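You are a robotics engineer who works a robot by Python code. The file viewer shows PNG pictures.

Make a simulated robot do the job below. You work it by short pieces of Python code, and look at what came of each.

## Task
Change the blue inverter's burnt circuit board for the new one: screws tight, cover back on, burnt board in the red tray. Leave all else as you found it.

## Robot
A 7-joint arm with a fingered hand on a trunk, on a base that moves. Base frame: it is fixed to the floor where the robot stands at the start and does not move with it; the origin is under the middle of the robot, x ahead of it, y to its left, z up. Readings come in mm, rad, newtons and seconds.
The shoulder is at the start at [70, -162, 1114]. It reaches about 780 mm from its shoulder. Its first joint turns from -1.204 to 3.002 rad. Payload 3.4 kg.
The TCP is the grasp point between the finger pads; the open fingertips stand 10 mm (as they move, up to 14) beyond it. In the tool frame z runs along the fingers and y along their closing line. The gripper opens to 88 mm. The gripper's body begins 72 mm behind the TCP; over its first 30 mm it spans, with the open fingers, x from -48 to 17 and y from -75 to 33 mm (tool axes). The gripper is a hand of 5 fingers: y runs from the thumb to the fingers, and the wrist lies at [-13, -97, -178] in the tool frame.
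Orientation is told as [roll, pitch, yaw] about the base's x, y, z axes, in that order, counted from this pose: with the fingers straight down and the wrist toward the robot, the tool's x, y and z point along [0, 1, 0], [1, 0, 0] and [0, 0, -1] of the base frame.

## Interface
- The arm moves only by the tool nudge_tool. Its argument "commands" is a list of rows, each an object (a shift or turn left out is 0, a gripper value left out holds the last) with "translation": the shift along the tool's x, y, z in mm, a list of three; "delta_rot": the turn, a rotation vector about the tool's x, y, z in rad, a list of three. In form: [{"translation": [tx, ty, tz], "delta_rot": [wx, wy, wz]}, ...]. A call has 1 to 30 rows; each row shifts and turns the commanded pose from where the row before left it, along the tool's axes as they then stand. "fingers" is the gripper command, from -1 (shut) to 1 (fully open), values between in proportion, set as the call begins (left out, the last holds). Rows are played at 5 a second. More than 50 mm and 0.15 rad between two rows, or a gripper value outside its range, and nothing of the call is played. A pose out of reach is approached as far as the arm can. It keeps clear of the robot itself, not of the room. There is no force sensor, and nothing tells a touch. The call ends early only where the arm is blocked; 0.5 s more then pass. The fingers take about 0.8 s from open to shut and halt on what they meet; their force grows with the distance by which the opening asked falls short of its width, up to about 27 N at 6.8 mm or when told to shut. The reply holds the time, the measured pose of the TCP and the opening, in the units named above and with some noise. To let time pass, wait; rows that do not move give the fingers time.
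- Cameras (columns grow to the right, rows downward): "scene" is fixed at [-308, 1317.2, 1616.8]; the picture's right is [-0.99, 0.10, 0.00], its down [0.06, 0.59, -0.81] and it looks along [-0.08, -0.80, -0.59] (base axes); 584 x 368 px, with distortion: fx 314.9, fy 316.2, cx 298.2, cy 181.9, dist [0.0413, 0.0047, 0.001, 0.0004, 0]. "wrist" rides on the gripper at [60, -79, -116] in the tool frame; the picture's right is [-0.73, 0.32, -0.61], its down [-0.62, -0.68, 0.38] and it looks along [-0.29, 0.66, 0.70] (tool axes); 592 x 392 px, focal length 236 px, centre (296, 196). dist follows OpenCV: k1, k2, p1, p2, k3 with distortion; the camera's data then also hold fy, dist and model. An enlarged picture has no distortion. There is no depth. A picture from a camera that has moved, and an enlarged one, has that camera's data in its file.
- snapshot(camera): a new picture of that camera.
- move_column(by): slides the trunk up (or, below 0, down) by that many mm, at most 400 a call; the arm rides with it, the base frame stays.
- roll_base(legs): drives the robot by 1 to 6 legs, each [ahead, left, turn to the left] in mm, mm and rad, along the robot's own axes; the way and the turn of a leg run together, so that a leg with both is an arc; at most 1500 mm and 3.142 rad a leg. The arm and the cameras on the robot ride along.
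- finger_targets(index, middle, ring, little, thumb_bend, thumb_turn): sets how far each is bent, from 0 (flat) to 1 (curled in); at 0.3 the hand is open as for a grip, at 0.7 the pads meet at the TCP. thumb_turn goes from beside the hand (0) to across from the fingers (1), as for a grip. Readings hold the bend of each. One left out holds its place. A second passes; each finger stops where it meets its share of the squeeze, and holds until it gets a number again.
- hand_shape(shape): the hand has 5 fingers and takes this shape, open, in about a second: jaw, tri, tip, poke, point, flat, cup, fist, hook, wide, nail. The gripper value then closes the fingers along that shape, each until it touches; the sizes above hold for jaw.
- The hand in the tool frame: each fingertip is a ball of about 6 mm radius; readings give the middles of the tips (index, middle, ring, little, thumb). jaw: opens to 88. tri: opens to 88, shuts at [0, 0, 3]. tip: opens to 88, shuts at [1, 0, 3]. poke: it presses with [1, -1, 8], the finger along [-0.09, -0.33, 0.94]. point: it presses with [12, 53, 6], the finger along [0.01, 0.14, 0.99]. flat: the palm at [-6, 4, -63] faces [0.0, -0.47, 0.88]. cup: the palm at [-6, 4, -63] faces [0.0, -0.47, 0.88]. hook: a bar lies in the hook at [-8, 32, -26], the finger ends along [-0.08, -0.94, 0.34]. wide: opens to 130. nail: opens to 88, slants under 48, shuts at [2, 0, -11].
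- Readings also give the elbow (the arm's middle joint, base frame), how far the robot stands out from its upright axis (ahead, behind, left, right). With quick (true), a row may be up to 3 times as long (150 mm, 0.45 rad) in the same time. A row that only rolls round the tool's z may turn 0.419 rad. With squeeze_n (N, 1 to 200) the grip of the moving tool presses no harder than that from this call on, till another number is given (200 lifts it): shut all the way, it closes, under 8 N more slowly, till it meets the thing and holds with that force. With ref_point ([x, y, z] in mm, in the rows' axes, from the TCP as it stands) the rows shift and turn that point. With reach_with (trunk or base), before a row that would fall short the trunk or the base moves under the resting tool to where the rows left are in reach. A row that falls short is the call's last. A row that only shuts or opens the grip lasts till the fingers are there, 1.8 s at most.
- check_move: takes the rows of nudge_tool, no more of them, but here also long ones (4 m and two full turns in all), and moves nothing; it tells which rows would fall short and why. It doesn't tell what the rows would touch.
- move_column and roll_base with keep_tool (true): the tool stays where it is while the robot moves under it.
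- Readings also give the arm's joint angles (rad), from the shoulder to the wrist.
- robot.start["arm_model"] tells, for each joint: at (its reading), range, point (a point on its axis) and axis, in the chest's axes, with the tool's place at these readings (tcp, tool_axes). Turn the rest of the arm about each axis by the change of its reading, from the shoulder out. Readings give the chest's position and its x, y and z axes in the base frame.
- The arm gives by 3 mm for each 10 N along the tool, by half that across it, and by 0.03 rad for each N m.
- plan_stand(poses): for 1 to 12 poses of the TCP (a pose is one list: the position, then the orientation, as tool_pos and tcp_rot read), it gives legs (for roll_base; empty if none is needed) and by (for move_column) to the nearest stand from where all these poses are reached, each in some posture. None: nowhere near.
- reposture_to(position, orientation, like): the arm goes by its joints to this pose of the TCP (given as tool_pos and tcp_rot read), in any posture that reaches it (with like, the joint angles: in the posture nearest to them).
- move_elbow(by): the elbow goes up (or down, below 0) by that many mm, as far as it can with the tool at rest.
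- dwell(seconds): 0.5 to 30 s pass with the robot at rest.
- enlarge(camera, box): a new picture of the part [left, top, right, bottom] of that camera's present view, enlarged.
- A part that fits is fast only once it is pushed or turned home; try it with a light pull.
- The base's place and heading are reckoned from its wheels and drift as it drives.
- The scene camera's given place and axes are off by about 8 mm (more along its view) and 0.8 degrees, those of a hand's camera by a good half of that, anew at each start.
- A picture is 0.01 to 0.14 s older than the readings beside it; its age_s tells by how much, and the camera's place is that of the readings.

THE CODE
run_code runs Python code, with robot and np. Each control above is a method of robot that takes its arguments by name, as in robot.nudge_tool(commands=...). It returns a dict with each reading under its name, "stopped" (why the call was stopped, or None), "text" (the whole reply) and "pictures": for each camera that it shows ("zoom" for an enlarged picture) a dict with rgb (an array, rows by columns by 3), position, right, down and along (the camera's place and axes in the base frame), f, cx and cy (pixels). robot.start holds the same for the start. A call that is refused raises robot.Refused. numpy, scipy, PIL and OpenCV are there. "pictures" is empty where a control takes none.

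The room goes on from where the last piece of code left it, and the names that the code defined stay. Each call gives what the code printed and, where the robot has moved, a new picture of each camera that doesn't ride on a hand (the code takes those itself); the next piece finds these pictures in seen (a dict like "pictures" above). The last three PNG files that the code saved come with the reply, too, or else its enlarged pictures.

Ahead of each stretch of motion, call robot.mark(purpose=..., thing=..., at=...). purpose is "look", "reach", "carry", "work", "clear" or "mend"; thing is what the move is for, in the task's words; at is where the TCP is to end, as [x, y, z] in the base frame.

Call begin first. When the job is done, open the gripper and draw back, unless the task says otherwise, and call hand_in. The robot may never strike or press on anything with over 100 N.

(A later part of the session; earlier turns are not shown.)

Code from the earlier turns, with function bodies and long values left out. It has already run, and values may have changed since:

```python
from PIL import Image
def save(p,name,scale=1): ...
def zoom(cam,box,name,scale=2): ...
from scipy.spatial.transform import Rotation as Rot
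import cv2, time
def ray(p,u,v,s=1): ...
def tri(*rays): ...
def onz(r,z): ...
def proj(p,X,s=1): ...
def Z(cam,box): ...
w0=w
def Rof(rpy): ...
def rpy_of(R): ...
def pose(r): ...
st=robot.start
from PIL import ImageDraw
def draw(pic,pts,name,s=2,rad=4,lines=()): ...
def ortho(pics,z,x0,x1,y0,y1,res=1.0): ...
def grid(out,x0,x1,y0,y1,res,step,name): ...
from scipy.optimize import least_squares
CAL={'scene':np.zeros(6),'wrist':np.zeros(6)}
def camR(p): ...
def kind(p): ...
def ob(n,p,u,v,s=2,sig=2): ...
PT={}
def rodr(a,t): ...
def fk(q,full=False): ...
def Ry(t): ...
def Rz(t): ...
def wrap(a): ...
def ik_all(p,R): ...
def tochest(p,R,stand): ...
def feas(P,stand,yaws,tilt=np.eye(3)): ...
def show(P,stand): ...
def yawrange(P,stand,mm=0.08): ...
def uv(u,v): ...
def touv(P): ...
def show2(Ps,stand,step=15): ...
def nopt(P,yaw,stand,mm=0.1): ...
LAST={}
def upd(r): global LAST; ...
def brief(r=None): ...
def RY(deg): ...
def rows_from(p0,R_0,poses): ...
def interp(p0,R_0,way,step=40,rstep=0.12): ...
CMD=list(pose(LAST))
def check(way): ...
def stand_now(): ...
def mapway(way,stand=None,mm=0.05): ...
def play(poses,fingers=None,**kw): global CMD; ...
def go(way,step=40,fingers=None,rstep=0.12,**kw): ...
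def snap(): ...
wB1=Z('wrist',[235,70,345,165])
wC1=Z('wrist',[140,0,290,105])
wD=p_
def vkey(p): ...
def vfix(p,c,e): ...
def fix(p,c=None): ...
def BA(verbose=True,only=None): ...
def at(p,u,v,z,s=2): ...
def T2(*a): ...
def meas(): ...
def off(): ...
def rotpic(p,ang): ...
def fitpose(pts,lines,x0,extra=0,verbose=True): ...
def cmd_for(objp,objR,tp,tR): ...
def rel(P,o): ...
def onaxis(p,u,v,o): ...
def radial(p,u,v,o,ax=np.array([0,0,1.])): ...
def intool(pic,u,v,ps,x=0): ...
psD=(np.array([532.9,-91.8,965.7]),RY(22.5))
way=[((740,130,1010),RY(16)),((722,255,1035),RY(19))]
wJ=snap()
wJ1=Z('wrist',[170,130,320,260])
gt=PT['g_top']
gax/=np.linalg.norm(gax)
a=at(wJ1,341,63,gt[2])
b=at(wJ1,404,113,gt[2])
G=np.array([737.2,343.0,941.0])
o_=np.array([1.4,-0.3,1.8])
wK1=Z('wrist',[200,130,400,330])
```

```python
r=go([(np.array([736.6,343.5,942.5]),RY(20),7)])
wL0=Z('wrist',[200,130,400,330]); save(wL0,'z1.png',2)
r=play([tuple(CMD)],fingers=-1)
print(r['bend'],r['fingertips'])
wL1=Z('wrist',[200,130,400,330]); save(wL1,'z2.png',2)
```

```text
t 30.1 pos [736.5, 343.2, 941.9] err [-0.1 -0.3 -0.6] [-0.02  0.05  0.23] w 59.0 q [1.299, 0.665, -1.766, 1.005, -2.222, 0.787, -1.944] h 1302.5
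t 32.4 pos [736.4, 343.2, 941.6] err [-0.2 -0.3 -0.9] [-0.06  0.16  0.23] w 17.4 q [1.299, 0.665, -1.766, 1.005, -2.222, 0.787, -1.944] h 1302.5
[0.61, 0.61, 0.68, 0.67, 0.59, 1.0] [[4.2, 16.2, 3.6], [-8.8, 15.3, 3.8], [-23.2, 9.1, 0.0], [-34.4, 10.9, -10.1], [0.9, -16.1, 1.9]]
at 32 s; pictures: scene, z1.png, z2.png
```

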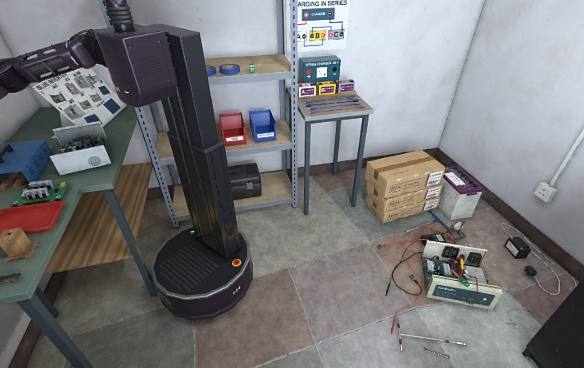

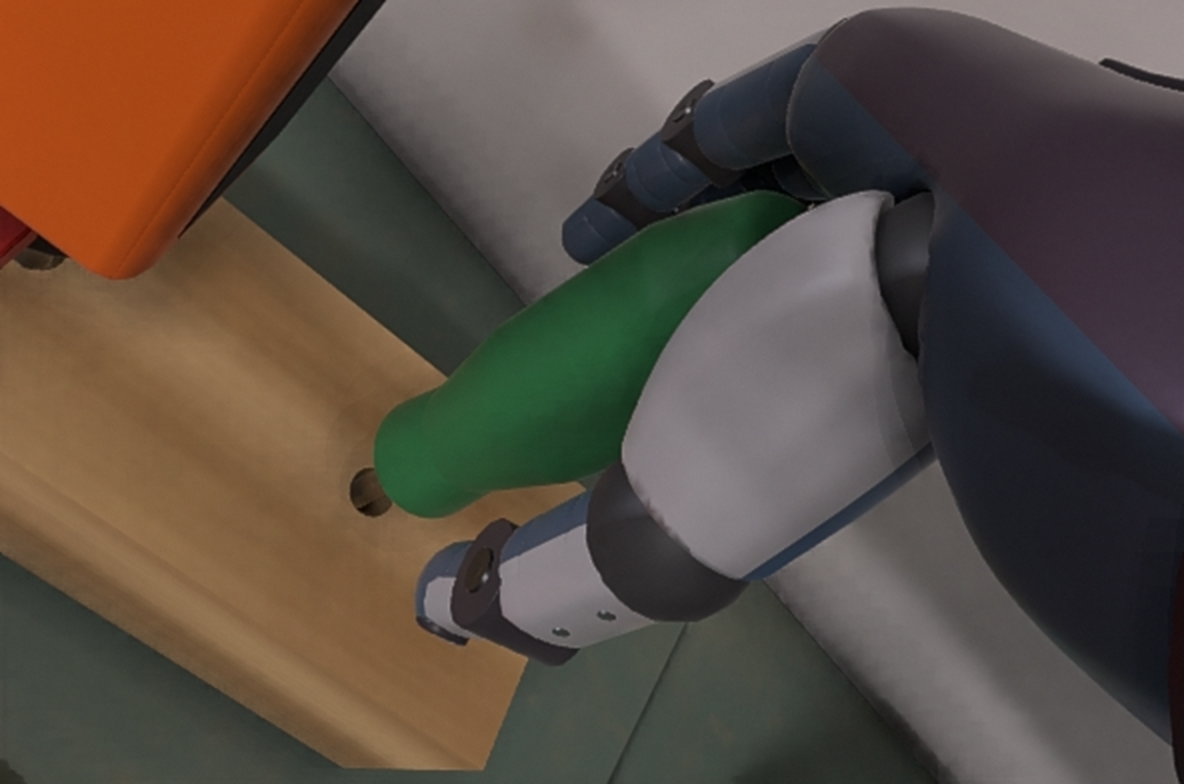

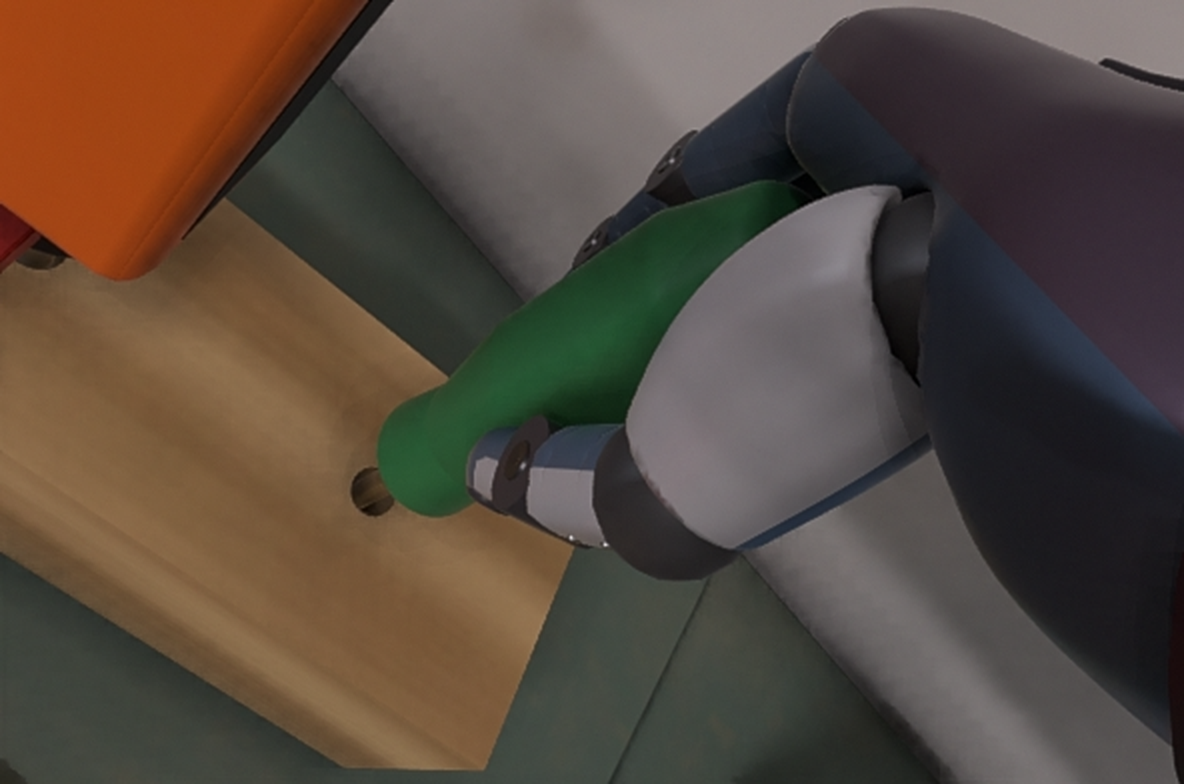

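```python
DRV_CMD=[CMD[0].copy(),CMD[1].copy()]; DRV_MEAS=meas()
robot.mark(purpose='carry',thing='green screwdriver',at=[600,-80,1000])
r=go([(CMD[0]+[0,0,20],CMD[1],10),(CMD[0]+[0,0,92],CMD[1],18)])
print(r['bend'],r['fingertips'])
wM1=Z('wrist',[200,130,400,330]); save(wM1,'z1.png',2)
wM2=Z('wrist',[190,225,290,291]); save(wM2,'z2.png',2)
```

```text
t 34.8 pos [737.7, 342.7, 1032.5] err [ 1.1 -0.8 -2. ] [-0.06  0.16  0.23] w 10.7 q [1.473, 0.766, -1.735, 1.196, -2.149, 0.974, -2.005] h 1302.5
[0.61, 0.63, 0.7, 0.7, 0.61, 1.0] [[7.6, 14.4, 4.4], [-10.9, 12.7, 3.2], [-24.2, 5.2, -0.1], [-36.1, 6.8, -10.6], [-5.8, -14.2, 1.0]]
at 35 s; pictures: scene, z1.png, z2.png
```

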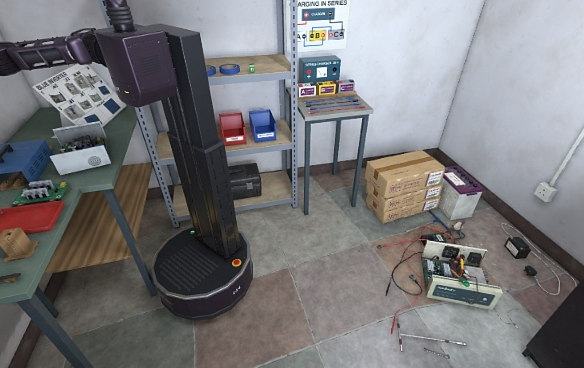

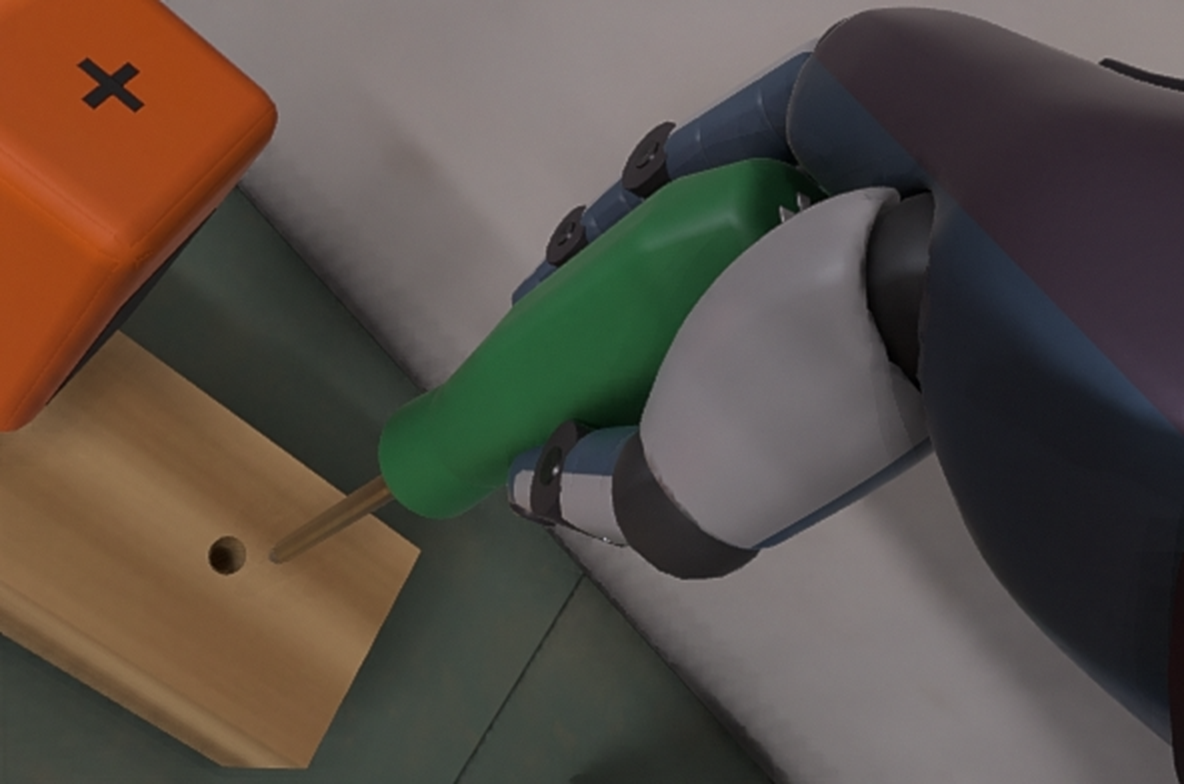

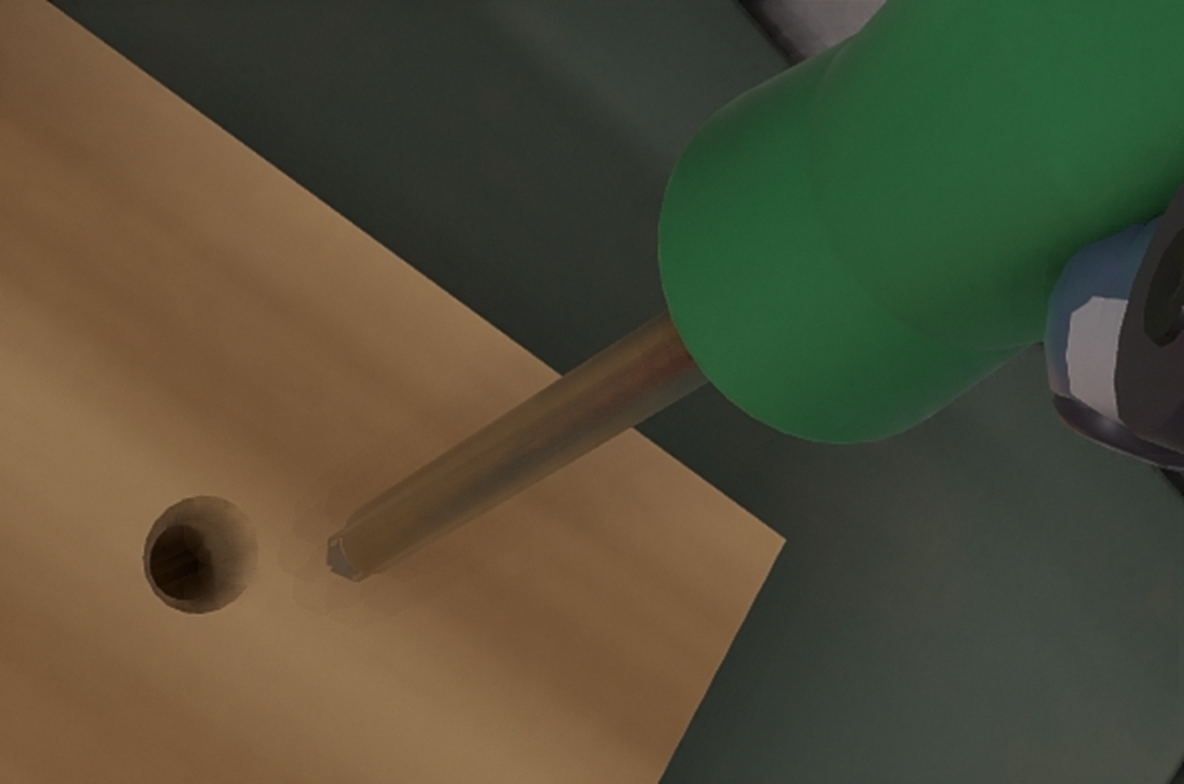

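```python
# camera in the tool frame (nominal from the first picture, then calibrated)
_c=np.array([[-0.73,0.32,-0.61],[-0.62,-0.68,0.38],[-0.29,0.66,0.70]]).T
Ms=[pose(st)[1].T@camR(w0), psD[1].T@camR(wD)]
print(Ms[0],pose(st)[1].T@(np.array(w0['position'])-pose(st)[0]))
print(meas()[1].T@camR(wM1),meas()[1].T@(np.array(wM1['position'])-meas()[0]))
print(DRV_MEAS[1].T@camR(wL1),DRV_MEAS[1].T@(np.array(wL1['position'])-DRV_MEAS[0]))
def greenmask(p):
    a=cv2.GaussianBlur(np.asarray(p['rgb']).astype(np.float32),(0,0),0.7); r_,g_,b_=a[...,0],a[...,1],a[...,2]
    return (g_-r_)/(g_+r_+10)
im=greenmask(wM1); Image.fromarray(np.clip(im*500,0,255).astype(np.uint8)).resize((1184,784)).save('z1.png')
```

```text
[[-0.73 -0.62 -0.29]
 [ 0.33 -0.68  0.66]
 [-0.61  0.38  0.7 ]] [  60.02  -78.68 -115.72]
[[-0.73 -0.62 -0.29]
 [ 0.32 -0.68  0.66]
 [-0.61  0.38  0.7 ]] [  59.06  -77.06 -116.77]
[[-0.73 -0.62 -0.29]
 [ 0.32 -0.68  0.66]
 [-0.61  0.38  0.7 ]] [  59.04  -76.42 -113.97]
at 35 s; pictures: z1.png
```

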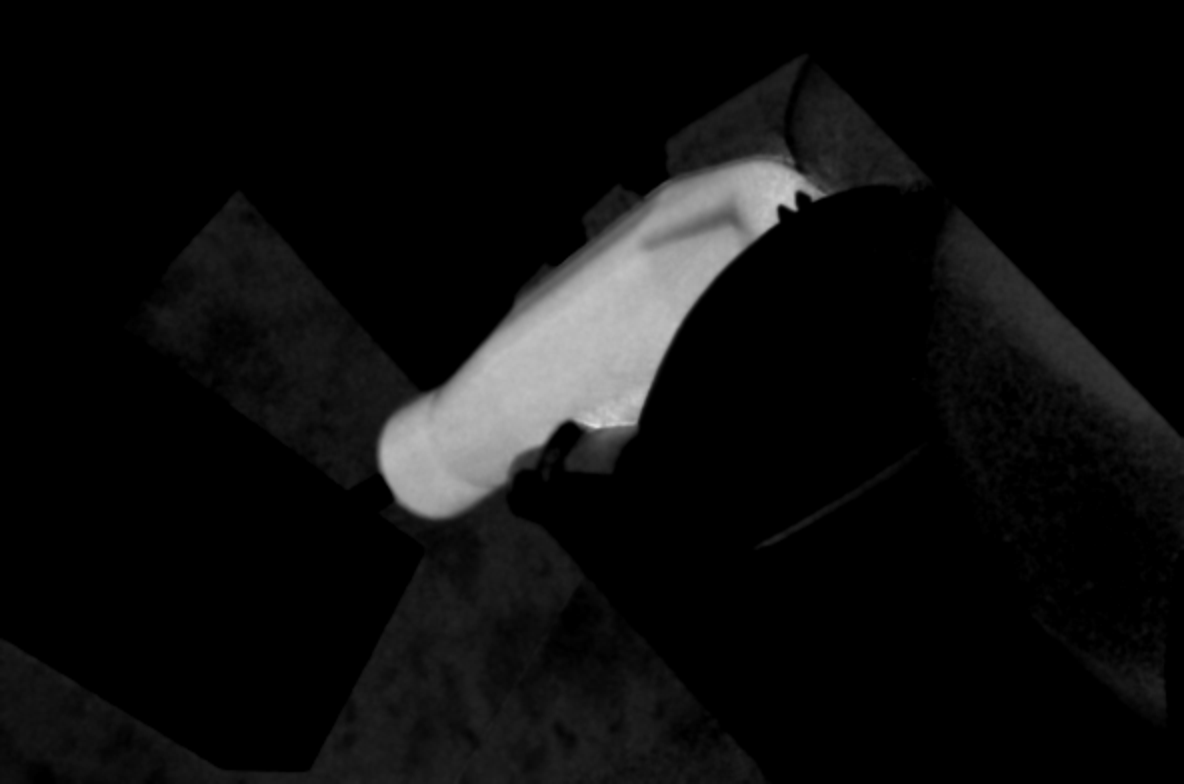

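```python
print(wL0['position'],wL1['position'],wK1['position'],wM1['position'],wM2['position'])
print(wL0['along'],wL1['along'],wK1['along'],wM1['along'])
for p_,uvp in [(wK1,(339,509)),(wL0,(373,492)),(wL1,(374,491)),(wM1,(227,555)),(wM2,(201,554))]: print(at(p_,*uvp,PT['rk_g'][2]))
CAMT=np.array([60,-79,-116.]); CAMR=camR({k:pose(st)[1].T@np.array(w0[k]) for k in ('right','down','along')})
def toolpic(p):
    q=dict(p); q['position']=CAMT; q['right'],q['down'],q['along']=CAMR.T
    return vfix(q,CAL['wrist'],None)
def campose(p):
    """TCP pose implied by a wrist picture's own data"""
    R_=camR(p)@CAMR.T; return np.array(p['position'])-R_@CAMT,R_
for p_ in (wK1,wL0,wL1,wM1): print(campose(p_)[0],np.degrees(rpy_of(campose(p_)[1])))
PROF=np.array([[0,9.5],[2,11.2],[14,15],[55,15],[83,10.7],[99,12]])
def sil_res(rays,top,ax,prof=PROF):
    ss=np.unique(np.r_[np.linspace(0,prof[-1,0],100),prof[:,0]]); rr=np.interp(ss,prof[:,0],prof[:,1]); out=[]
    for o,d in rays:
        t=((top-o)@ax+ss)/(d@ax); P=o+d*t[:,None]-(top+ax*ss[:,None])
        out.append((np.linalg.norm(P,axis=1)-rr).min())
    return np.array(out)
def line_res(rays,top,ax):
    out=[]
    for o,d in rays:
        n=np.cross(ax,d); n/=np.linalg.norm(n); out.append(n@(o-top))
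    return np.array(out)
def contour_pts(p,th=0.2):
    m=cv2.resize(greenmask(p),None,fx=2,fy=2,interpolation=cv2.INTER_CUBIC)>th
    cs,_=cv2.findContours(m.astype(np.uint8),cv2.RETR_EXTERNAL,cv2.CHAIN_APPROX_NONE)
    return max(cs,key=cv2.contourArea)[:,0,:].astype(float)
def fit_handle(p,sel,shaft=(),x0=(0,0,-55,0,0),prof=PROF):
    tp=toolpic(p); C=contour_pts(p); C=C[sel(C)][::8]; rays=[ray(tp,u,v,2) for u,v in C]
    sr=[ray(toolpic(q),u,v,2) for q,u,v in shaft]
    def res(x):
        ax=np.array([x[3],x[4],1]);ax/=np.linalg.norm(ax)
        return np.r_[sil_res(rays,x[:3],ax,prof),3*line_res(sr,x[:3],ax)]
    s=least_squares(res,np.array(x0,float),loss='soft_l1',f_scale=0.3,x_scale=[1,1,1,.01,.01])
    ax=np.array([s.x[3],s.x[4],1]);ax/=np.linalg.norm(ax)
    return s.x[:3],ax,s.fun
selM=lambda C:((C[:,1]<-0.78*(C[:,0]-400)+490)&(C[:,0]<790))|(C[:,0]<495)
for p_,sh in ((wL0,()),(wL1,()),(wM1,[(wM2,340,557),(wM2,688,348)])):
    top,ax,f_=fit_handle(p_,(selM if p_ is wM1 else lambda C:((C[:,1]<-0.78*(C[:,0]-400)+490)&(C[:,0]<780))|(C[:,0]<460)),sh)
    print(top,np.degrees(ax[:2]),'at z0',top+ax*(-top[2]/ax[2]),f_.std())
o,d=ray(toolpic(wM2),330,563,2); t=np.linalg.lstsq(np.array([ax,-d]).T,o-top,rcond=None)[0]; print('length',t[0],top+ax*t[0])
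```

```text
[ 644.7  372.3 1056.2] [ 644.6  372.3 1055.8] [ 644.1  372.  1075.3] [ 645.3  371.6 1149.5] [ 645.3  371.6 1149.5]
[ 0.72 -0.05 -0.7 ] [ 0.72 -0.05 -0.7 ] [ 0.71 -0.05 -0.7 ] [ 0.71 -0.05 -0.7 ]
[737.29 339.75 870.85]
[737.94 340.6  870.85]
[737.95 340.72 870.85]
[737.95 340.67 870.85]
[738.   340.35 870.85]
[738.54 342.25 959.15] [-0.09  0.18 19.94]
[739.37 342.68 940.19] [-0.14  0.11 20.05]
[739.27 342.72 939.78] [-0.14  0.12 20.08]
[ 739.91  341.95 1033.45] [-0.14  0.14 20.05]
[ -6.16  14.31 -44.15] [ 1.51 -5.95] at z0 [-4.99  9.7   0.  ] 0.5038950104097484
[ -4.26  13.06 -46.51] [ 0.44 -5.33] at z0 [-3.89  8.71  0.  ] 0.46982594392775756
[ -3.98  19.72 -47.92] [  0.68 -10.33] at z0 [-3.4  10.94  0.  ] 0.530758369610227
length 168.50788416003942 [ -1.97 -10.66 117.81]
at 35 s; pictures: none, as the robot has not moved
```

```python
def refine(p,C,w=6):
    """move contour points (scale 2) to the strongest colour edge along their normal"""
    a=cv2.GaussianBlur(cv2.resize(np.asarray(p['rgb']).astype(np.float32),None,fx=2,fy=2,interpolation=cv2.INTER_CUBIC),(0,0),1.0)
    T=np.roll(C,-6,0)-np.roll(C,6,0); N=np.c_[T[:,1],-T[:,0]]; N/=np.linalg.norm(N,axis=1)[:,None]+1e-9
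    ks=np.arange(-w,w+.01,0.5); P=C[:,None,:]+N[:,None,:]*ks[None,:,None]
    V=cv2.remap(a,P[...,0].astype(np.float32),P[...,1].astype(np.float32),cv2.INTER_LINEAR)
    g=np.linalg.norm(V[:,2:]-V[:,:-2],axis=2); k=ks[1:-1][g.argmax(1)]
    return C+N*k[:,None],g.max(1)
def prof_samples(p,top,ax,sel,tp=None):
    C,g=refine(p,contour_pts(p)); m=sel(C)&(g>3); C=C[m][::3]; out=[]
    for u,v in C:
        o,d=ray(tp or fix(p),u,v,2); n=np.cross(ax,d); n/=np.linalg.norm(n)
        t=np.linalg.lstsq(np.array([ax,-d]).T,o-top,rcond=None)[0]; out.append((t[0],n@(o-top)))
    return np.array(out)
import matplotlib; matplotlib.use('Agg'); import matplotlib.pyplot as plt
plt.figure(figsize=(12,6))
for p_,sel in ((wC1,lambda C:C[:,0]>0),(wJ1,lambda C:C[:,0]>0),(wL0,lambda C:C[:,0]>0)):
    S=prof_samples(p_,gt,-gax,sel); plt.plot(S[:,0],S[:,1],'.',ms=3)
plt.plot(PROF[:,0],PROF[:,1],'k',PROF[:,0],-PROF[:,1],'k'); plt.grid(); plt.axis('equal'); plt.savefig('z1.png')
```

```text
Traceback (most recent call last):
  File "code40", line 16, in <module>
    import matplotlib; matplotlib.use('Agg'); import matplotlib.pyplot as plt
    ^^^^^^^^^^^^^^^^^
ModuleNotFoundError: No module named 'matplotlib'
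at 35 s; pictures: none, as the robot has not moved
```

```python
im=Image.new('RGB',(1200,500),'white'); d=ImageDraw.Draw(im); X=lambda s:50+10*s; Y=lambda r:250-10*r
for s in range(0,111,10): d.line([X(s),0,X(s),500],fill=(220,220,220)); d.text((X(s),2),str(s),fill='black')
for r_ in range(-20,21,5): d.line([0,Y(r_),1200,Y(r_)],fill=(220,220,220)); d.text((2,Y(r_)),str(r_),fill='black')
for p_,col in ((wC1,'red'),(wJ1,'green'),(wL0,'blue')):
    for s,r_ in prof_samples(p_,gt,-gax,lambda C:C[:,0]>0): d.ellipse([X(s)-1,Y(r_)-1,X(s)+1,Y(r_)+1],fill=col)
for sg in (1,-1): d.line([c for s,r_ in PROF for c in (X(s),Y(sg*r_))],fill='black')
im.save('z1.png')
```

```text
at 35 s; pictures: z1.png
```

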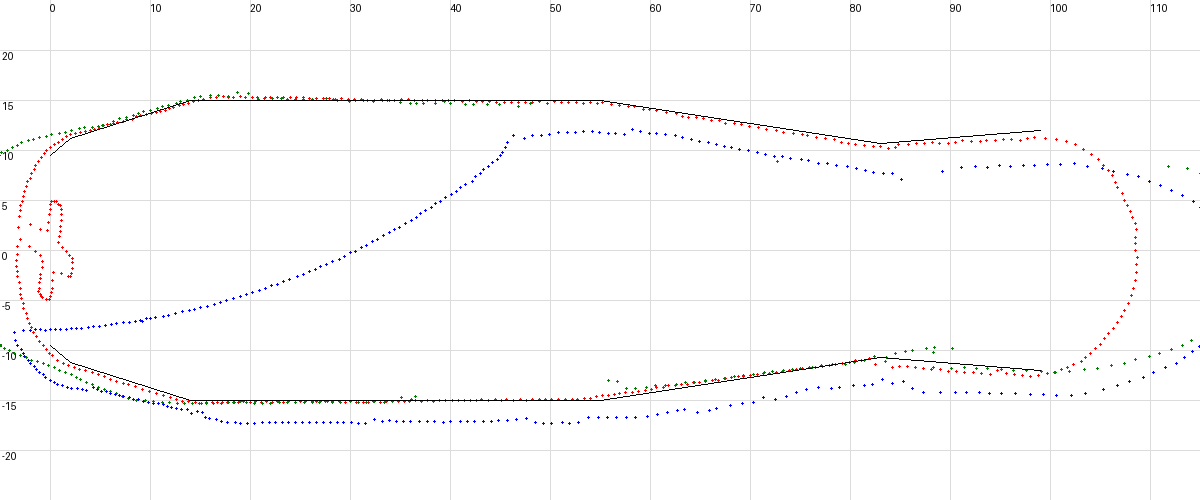

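```python
PROF=np.array([[0,9.0],[0.7,10.5],[2.5,11.5],[15.5,15.25],[55,14.8],[82.5,10.8],[99,11.85],[99.8,11.3]])
def fit_handle(p,sel,shaft=(),x0=(0,0,-55,0,0),prior=None,out=None):
    tp=toolpic(p); C,g=refine(p,contour_pts(p)); C=C[sel(C)&(g>2.5)][::8]; rays=[ray(tp,u,v,2) for u,v in C]
    sr=[ray(toolpic(q),u,v,2) for q,u,v in shaft]
    def res(x):
        ax=np.array([x[3],x[4],1]);ax/=np.linalg.norm(ax)
        r_=np.r_[sil_res(rays,x[:3],ax,PROF),3*line_res(sr,x[:3],ax)]
        if prior is not None: r_=np.r_[r_,prior(x[:3],ax)]
        return r_
    s=least_squares(res,np.array(x0,float),loss='cauchy',f_scale=0.25,x_scale=[1,1,1,.01,.01])
    ax=np.array([s.x[3],s.x[4],1]);ax/=np.linalg.norm(ax)
    if out:
        im=Image.fromarray(np.asarray(p['rgb']).astype(np.uint8)).resize((1184,784),Image.LANCZOS); d=ImageDraw.Draw(im)
        for (u,v),e in zip(C,s.fun): d.ellipse([u-1.5,v-1.5,u+1.5,v+1.5],fill='yellow' if abs(e)<0.25 else 'red')
        im.save(out)
    return s.x[:3],ax,s.fun
selL=lambda C:((C[:,1]<-0.78*(C[:,0]-400)+490)&(C[:,0]<780))|(C[:,0]<460)
for p_,sh,sel,o_ in ((wL0,(),lambda C:selL(C)|((C[:,1]>460)&(C[:,0]<580)),'z1.png'),(wL1,(),selL,'z2.png'),(wM1,[(wM2,340,557),(wM2,688,348)],selM,'z3.png')):
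    top,ax,f_=fit_handle(p_,sel,sh,out=o_)
    print(top,np.degrees(ax[:2]),'at z0',top+ax*(-top[2]/ax[2]),np.median(abs(f_)))
o,d=ray(toolpic(wM2),330,563,2); t=np.linalg.lstsq(np.array([ax,-d]).T,o-top,rcond=None)[0]; print('length',t[0],top+ax*t[0])
```

```text
[  0.19   1.93 -52.6 ] [-0.56 -0.88] at z0 [-0.32  1.12  0.  ] 0.12342398622338457
[  1.87   0.61 -55.7 ] [-1.33 -0.53] at z0 [0.57 0.09 0.  ] 0.12938821054172145
[  2.1    7.1  -57.82] [-1.25 -5.2 ] at z0 [0.83 1.83 0.  ] 0.20581429585336508
length 179.68647973721968 [ -1.83  -9.2  121.08]
at 35 s; pictures: z1.png, z2.png, z3.png
```

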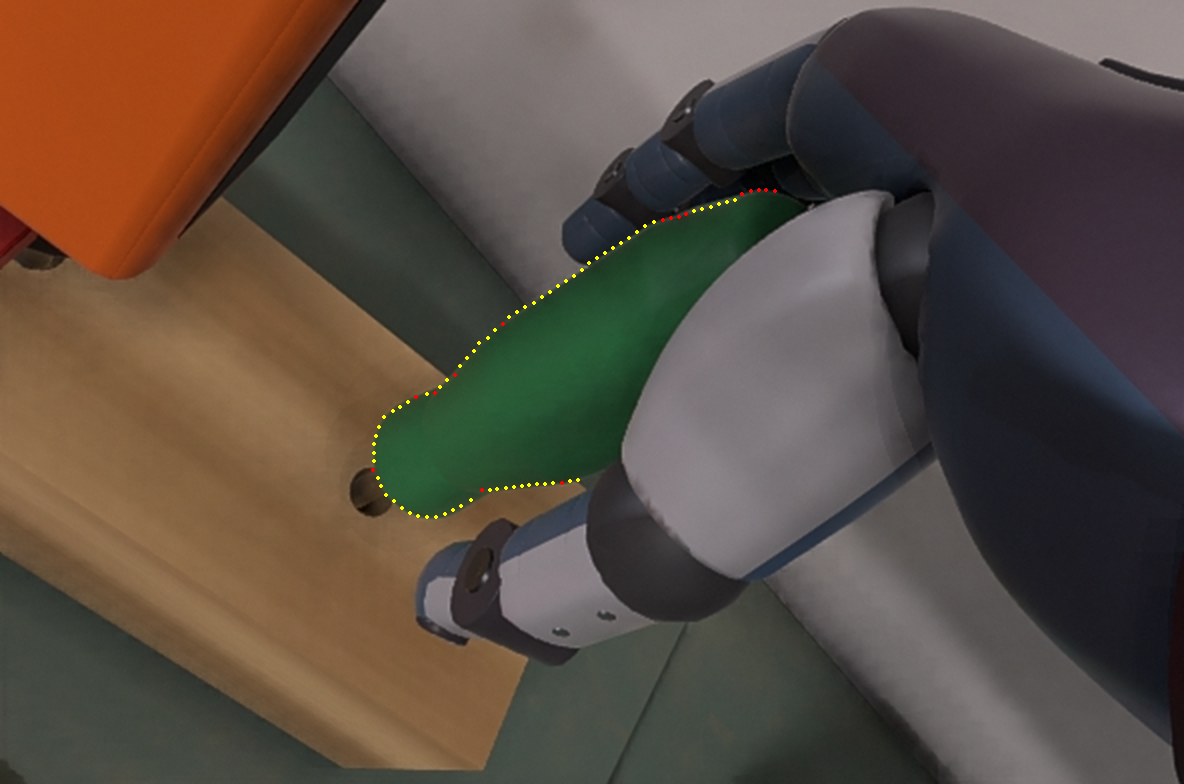

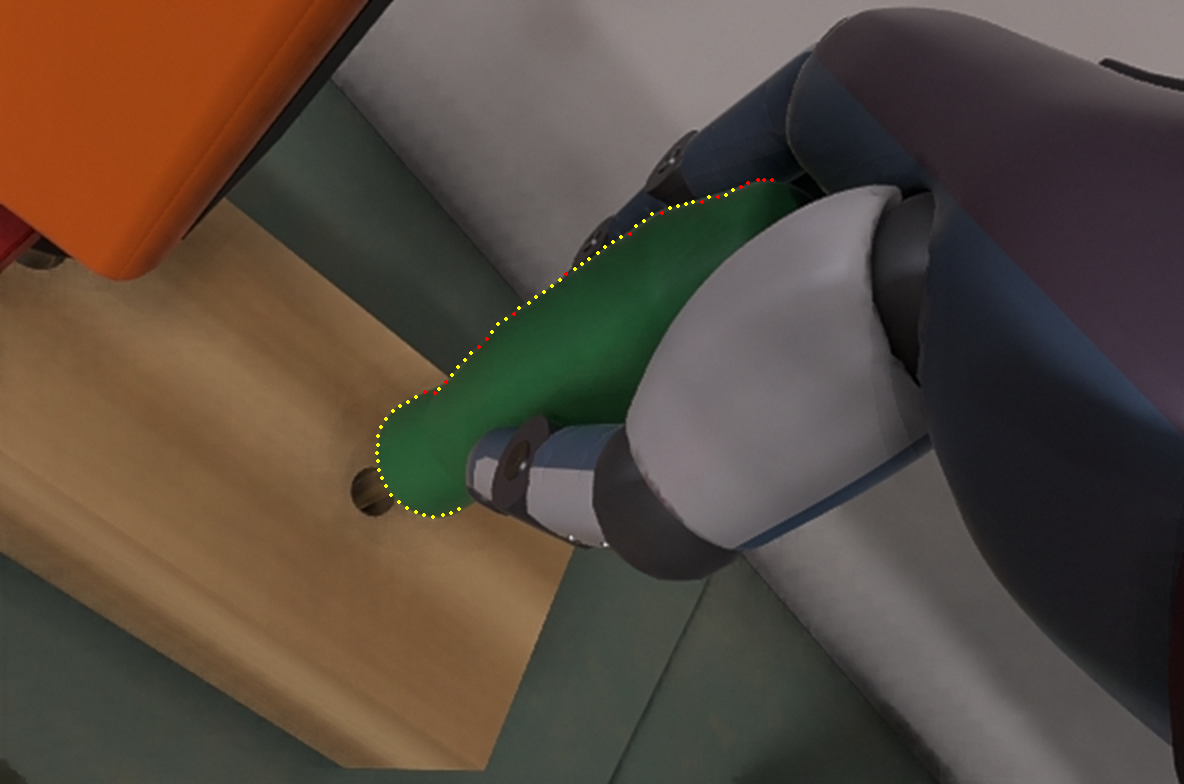

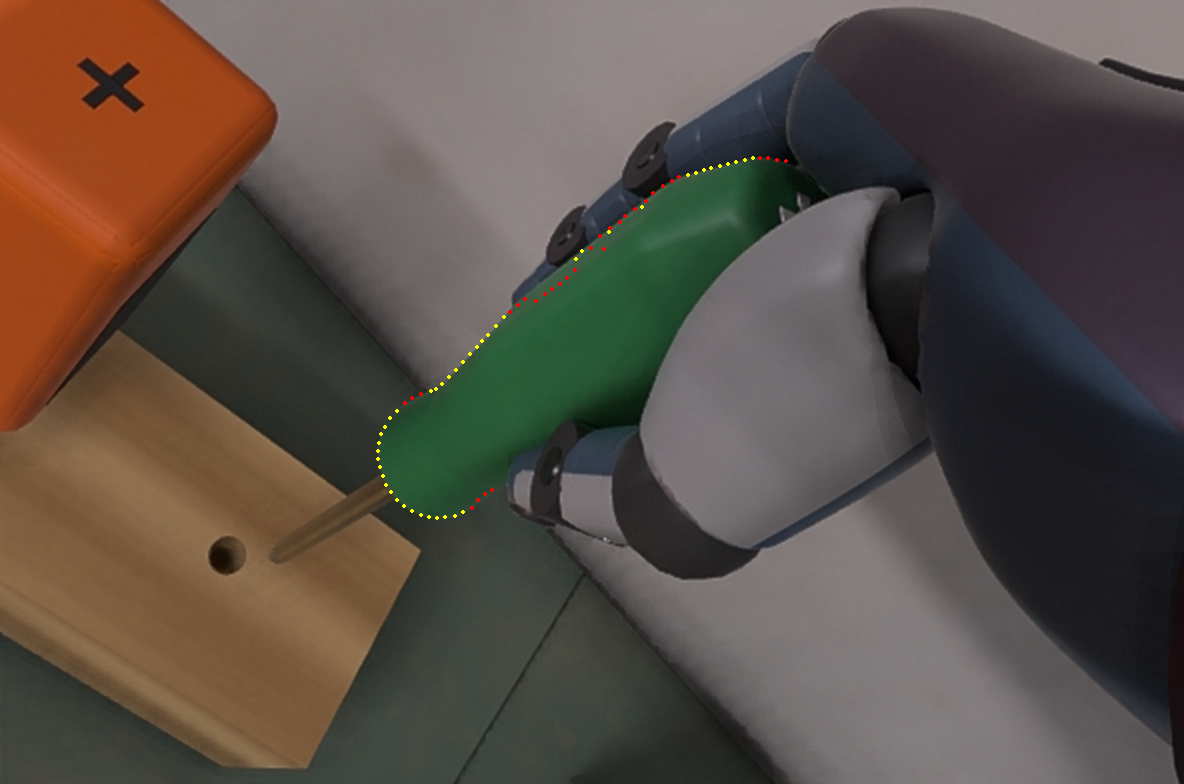

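```python
DL=180.0
def show_hand(r=None):
    r=r or LAST; print(' bend',r['bend'],'tips',r['fingertips'],'w',r['width'])
# level the driver: turn about the handle so that its axis hangs straight down
mp,mR=meas(); aw=mR@ax; dR=Rot.align_vectors([[0,0,-1]],[aw])[0].as_matrix()
r=play([(CMD[0],Rot.from_rotvec(Rot.from_matrix(dR).as_rotvec()*k/5).as_matrix()@CMD[1]) for k in range(1,6)],squeeze_n=14)
show_hand()
HB=[200,130,400,330]; TB=[190,225,290,291]
wN1=Z('wrist',HB); wN2=Z('wrist',TB); save(wN2,'z2.png',2)
top,ax,f_=fit_handle(wN1,selM,out='z1.png'); print(top,np.degrees(ax[:2]),'at z0',top+ax*(-top[2]/ax[2]),np.median(abs(f_)))
```

```text
t 36.3 pos [737.0, 343.3, 1032.5] err [ 0.4 -0.2 -2. ] [0.21 0.19 0.25] w 12.0 q [1.456, 0.808, -1.74, 1.3, -2.304, 0.944, -1.857] h 1302.5
 bend [0.6, 0.66, 0.7, 0.7, 0.61, 1.0] tips [[4.8, 16.1, 4.1], [-10.1, 10.9, 2.6], [-24.2, 5.2, -0.1], [-36.1, 6.8, -10.6], [0.8, -16.9, 3.1]] w 12.0
[  4.8    6.11 -52.63] [-2.85 -2.77] at z0 [2.17 3.56 0.  ] 0.16724074346030982
at 36 s; pictures: scene, z2.png, z1.png
```

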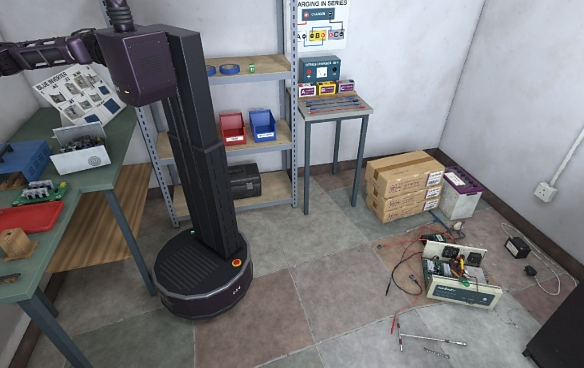

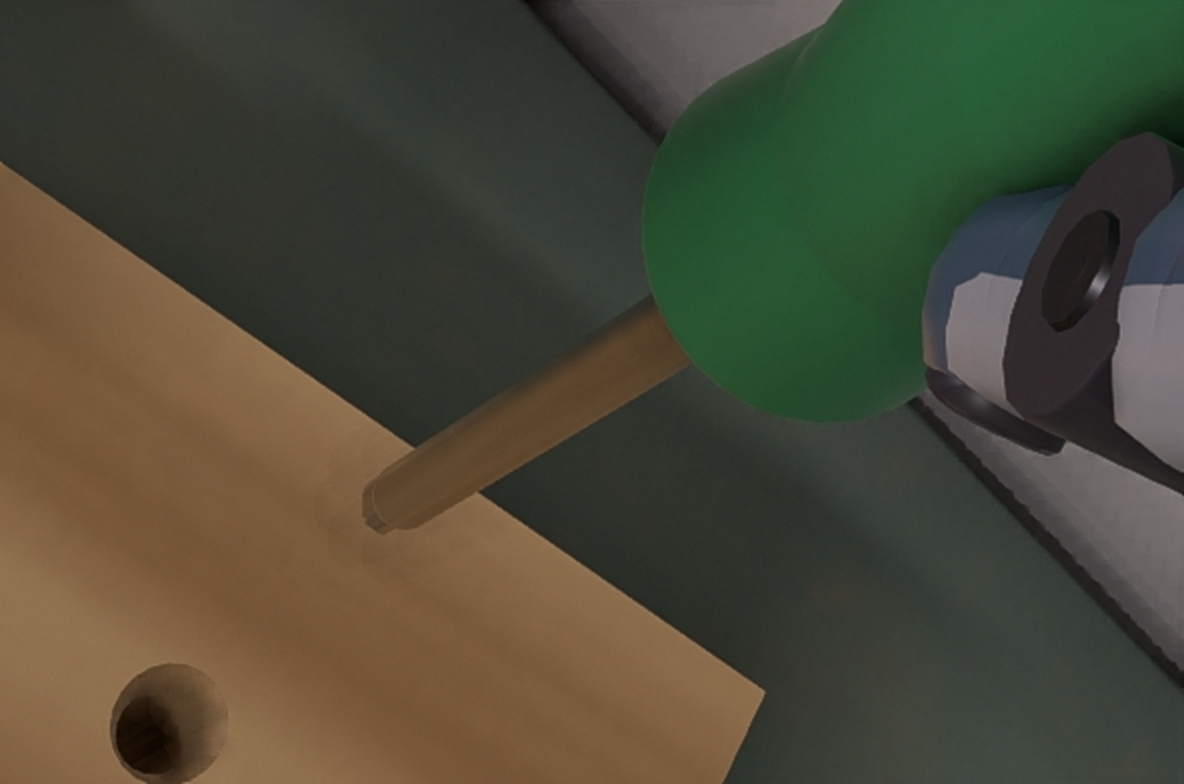

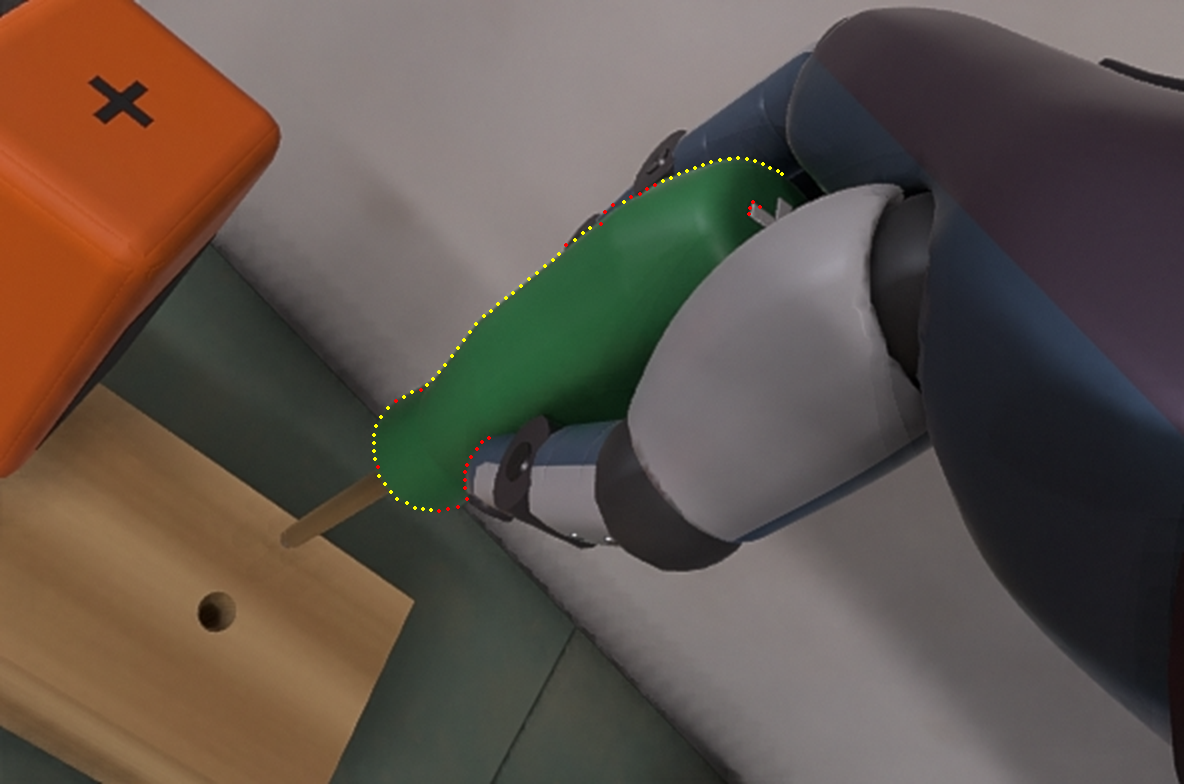

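```python
def circum(T):
    A,B,C=[np.array(T[i][:2]) for i in (0,1,4)]
    c=np.linalg.solve(2*np.array([A-B,A-C]),[A@A-B@B,A@A-C@C]); return c,np.linalg.norm(A-c)
def driver_fit(pH,tips,shaft,tippx=None,out=None,sel=None,wp=1.5):
    c,_=circum(tips)
    def prior(top,ax):
        e=list(((top+ax*((3-top[2])/ax[2]))[:2]-c)*wp*0.25)*6
        if tippx is not None:
            o,d=ray(toolpic(tippx[0]),*tippx[1:],2); e+=list(np.cross(top+ax*DL-o,d))*4
        return np.array(e)
    top,ax,f_=fit_handle(pH,sel or (lambda C:((C[:,1]<-0.78*(C[:,0]-400)+490)&(C[:,0]<780))|(C[:,0]<455)),shaft,prior=prior,out=out)
    print('top',top,'tilt',np.degrees(ax[:2]),'at z3',(top+ax*((3-top[2])/ax[2]))[:2],'fingers',c,'tip',top+ax*DL,'res',np.median(abs(f_)).round(2))
    return top,ax
top,ax=driver_fit(wN1,LAST['fingertips'],[(wN2,385,506),(wN2,672,328)],None)
top,ax=driver_fit(wN1,LAST['fingertips'],[(wN2,385,506),(wN2,672,328)],(wN2,372,513))
cp_,cR_=campose(wN1); tipw=cp_+cR_@(top+ax*DL); axw=cR_@ax
hole=at(wN2,169,722,PT['rk_g'][2]); print(tipw,np.degrees(axw[:2]),hole)
```

```text
top [  7.06   0.26 -56.53] tilt [-3.7 -0.3] at z3 [ 3.21 -0.05] fingers [ 2.17 -0.32] tip [ -4.56  -0.69 123.09] res 0.2
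top [  5.17   4.82 -53.58] tilt [-2.9  -2.25] at z3 [2.3  2.59] fingers [ 2.17 -0.32] tip [ -3.95  -2.24 126.05] res 0.13
[747.16 344.83 906.55] [ 3.4  -0.45] [737.33 339.84 870.85]
at 36 s; pictures: none, as the robot has not moved
```

```python
DL=177.0
top,ax=driver_fit(wN1,LAST['fingertips'],[(wN2,385,506),(wN2,672,328)],(wN2,381,508))
def tip_cmd(pic,top,ax,target,yaw=None,upright=True):
    """command pose that puts the tip at target with the driver upright"""
    cp_,cR_=campose(pic); tipw=cp_+cR_@(top+ax*DL); axw=cR_@ax
    dR=Rot.align_vectors([[0,0,-1]],[axw])[0].as_matrix() if upright else np.eye(3)
    if yaw is not None: dR=Rz(yaw)@dR
    p1=np.array(target)+dR@(cp_-tipw)
    return p1-(cp_-CMD[0]),dR@CMD[1]
robot.mark(purpose='mend',thing='green screwdriver',at=[738,343,941])
p1,R1=tip_cmd(wN1,top,ax,hole+[0,0,9])
r=go([(p1,R1)],step=10,rstep=0.03); show_hand()
wO1=Z('wrist',HB); wO2=Z('wrist',TB); save(wO2,'z2.png',2); save(wO1,'z1.png',2)
```

```text
top [  4.95   5.38 -53.22] tilt [-2.81 -2.5 ] at z3 [2.19 2.92] fingers [ 2.17 -0.32] tip [ -3.73  -2.34 123.39] res 0.12
t 37.4 pos [734.3, 336.7, 1004.6] err [ 0.43 -0.82 -0.84] [-0.02 -0.   -0.19] w 12.3 q [1.401, 0.805, -1.74, 1.257, -2.272, 0.888, -1.866] h 1302.5
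 bend [0.6, 0.66, 0.7, 0.7, 0.61, 1.0] tips [[4.8, 16.1, 4.1], [-9.3, 10.6, 2.5], [-24.2, 5.2, -0.1], [-36.1, 6.8, -10.6], [0.3, -17.3, 3.1]] w 12.3
at 37 s; pictures: scene, z2.png, z1.png
```

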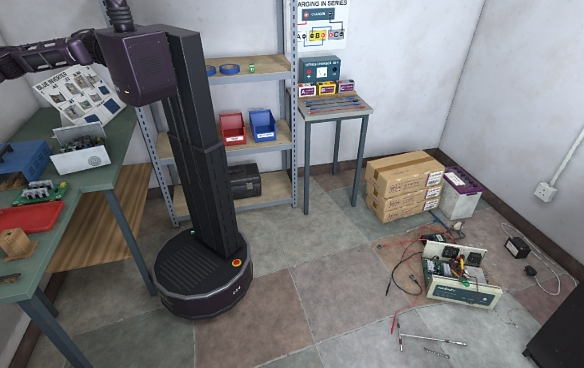

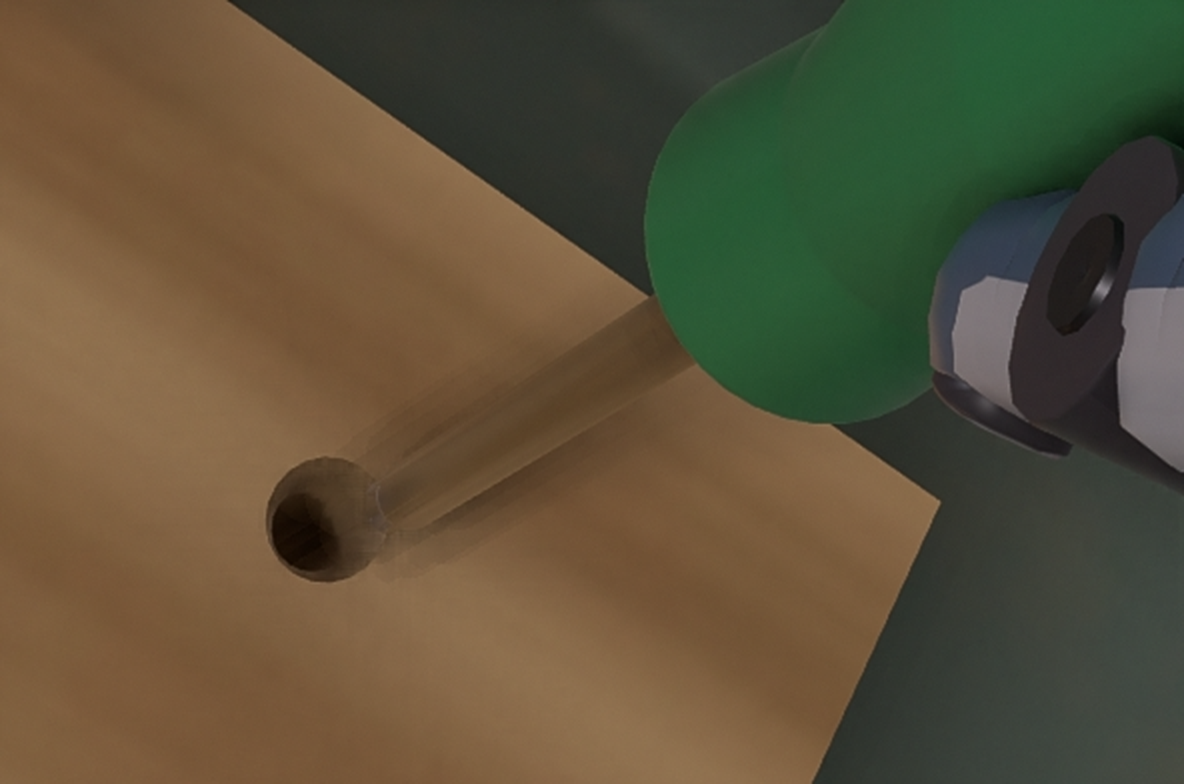

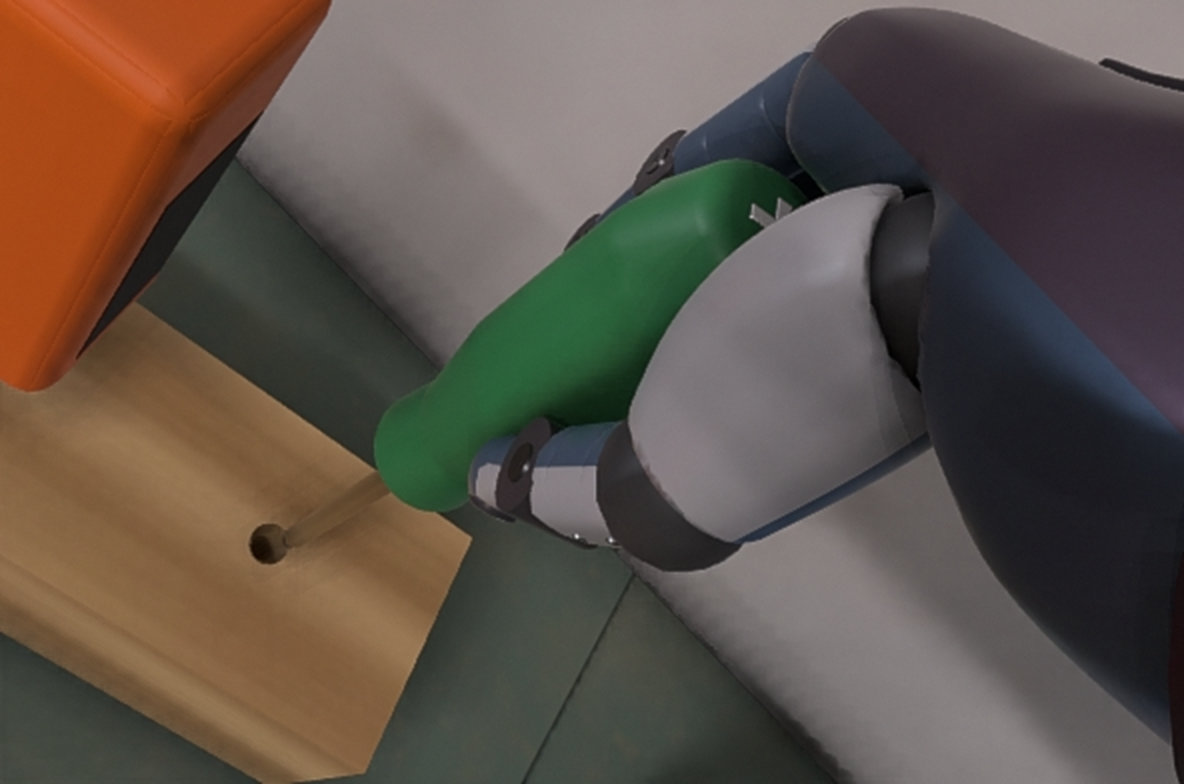

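```python
top,ax=driver_fit(wO1,LAST['fingertips'],[(wO2,386,508),(wO2,674,329)],(wO2,383,509))
hole=at(wO2,327,519,PT['rk_g'][2]); print(hole)
p1,R1=tip_cmd(wO1,top,ax,hole+[0,0,3],upright=False); print(p1-CMD[0])
r=go([(p1,R1,6),(p1+[0,0,-10],R1,5),(p1+[0,0,-50],R1,12)]); show_hand()
wP1=Z('wrist',HB); save(wP1,'z1.png',2)
top,ax=driver_fit(wP1,LAST['fingertips'],[])
cp_,cR_=campose(wP1); print('top z',cp_+cR_@top)
```

```text
top [  6.26   1.62 -57.67] tilt [-2.95 -1.74] at z3 [ 3.13 -0.22] fingers [ 3.23 -0.69] tip [ -2.85  -3.74 119.01] res 0.17
[736.95 339.7  870.85]
[ 0.76  1.8  -9.37]
STOPPED time_s: 40.2
tool_pos: [735.9, 341.5, 985.1]
tcp_rot: [0.057, -0.052, 0.341]
width: 11.7
shape: jaw
bend: [0.67, 0.7, 0.7, 0.7, 0.6, 1.0]
fingertips: [[4.8, 9.8, 2.7], [-8.9, 6.7, 1.7], [-24.2, 5.2, -0.1], [-36.1, 6.8, -10.6], [-2.6, -15.6, 2.0]]
joint angles: [1.36, 0.766, -1.733, 1.187, -2.293, 0.84, -1.855]
elbow: [534.8, 63.9, 1245.2]
joints allow a turn about the tool's z of: [1.047, -0.524]
trunk travel left (down, up): [-790.0, 150.0]
robot x, y, heading: [64.1, 90.1, 0.804]
stands out: [680.0, 261.0, 261.0, 422.0]
chest position: [68.2, 89.4, 1302.0]
chest axes: [[0.6954, 0.7186, 0.0005], [-0.7186, 0.6954, 0.0014], [0.0007, -0.0014, 1.0]]
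stopped in row 8: the arm was blocked; the commanded pose is now the measured one
t 40.2 pos [735.9, 341.5, 985.1] err [0. 0. 0.] [0. 0. 0.] w 11.7 q [1.36, 0.766, -1.733, 1.187, -2.293, 0.84, -1.855] h 1302.0
 bend [0.67, 0.7, 0.7, 0.7, 0.6, 1.0] tips [[4.8, 9.8, 2.7], [-8.9, 6.7, 1.7], [-24.2, 5.2, -0.1], [-36.1, 6.8, -10.6], [-2.6, -15.6, 2.0]] w 11.7
top [  6.47   1.33 -71.14] tilt [-2.98 -3.02] at z3 [ 2.61 -2.59] fingers [ 0.43 -2.7 ] tip [ -2.74  -8.01 105.37] res 0.11
top z [ 734.5   343.79 1057.79]
at 40 s; pictures: scene, z1.png
```

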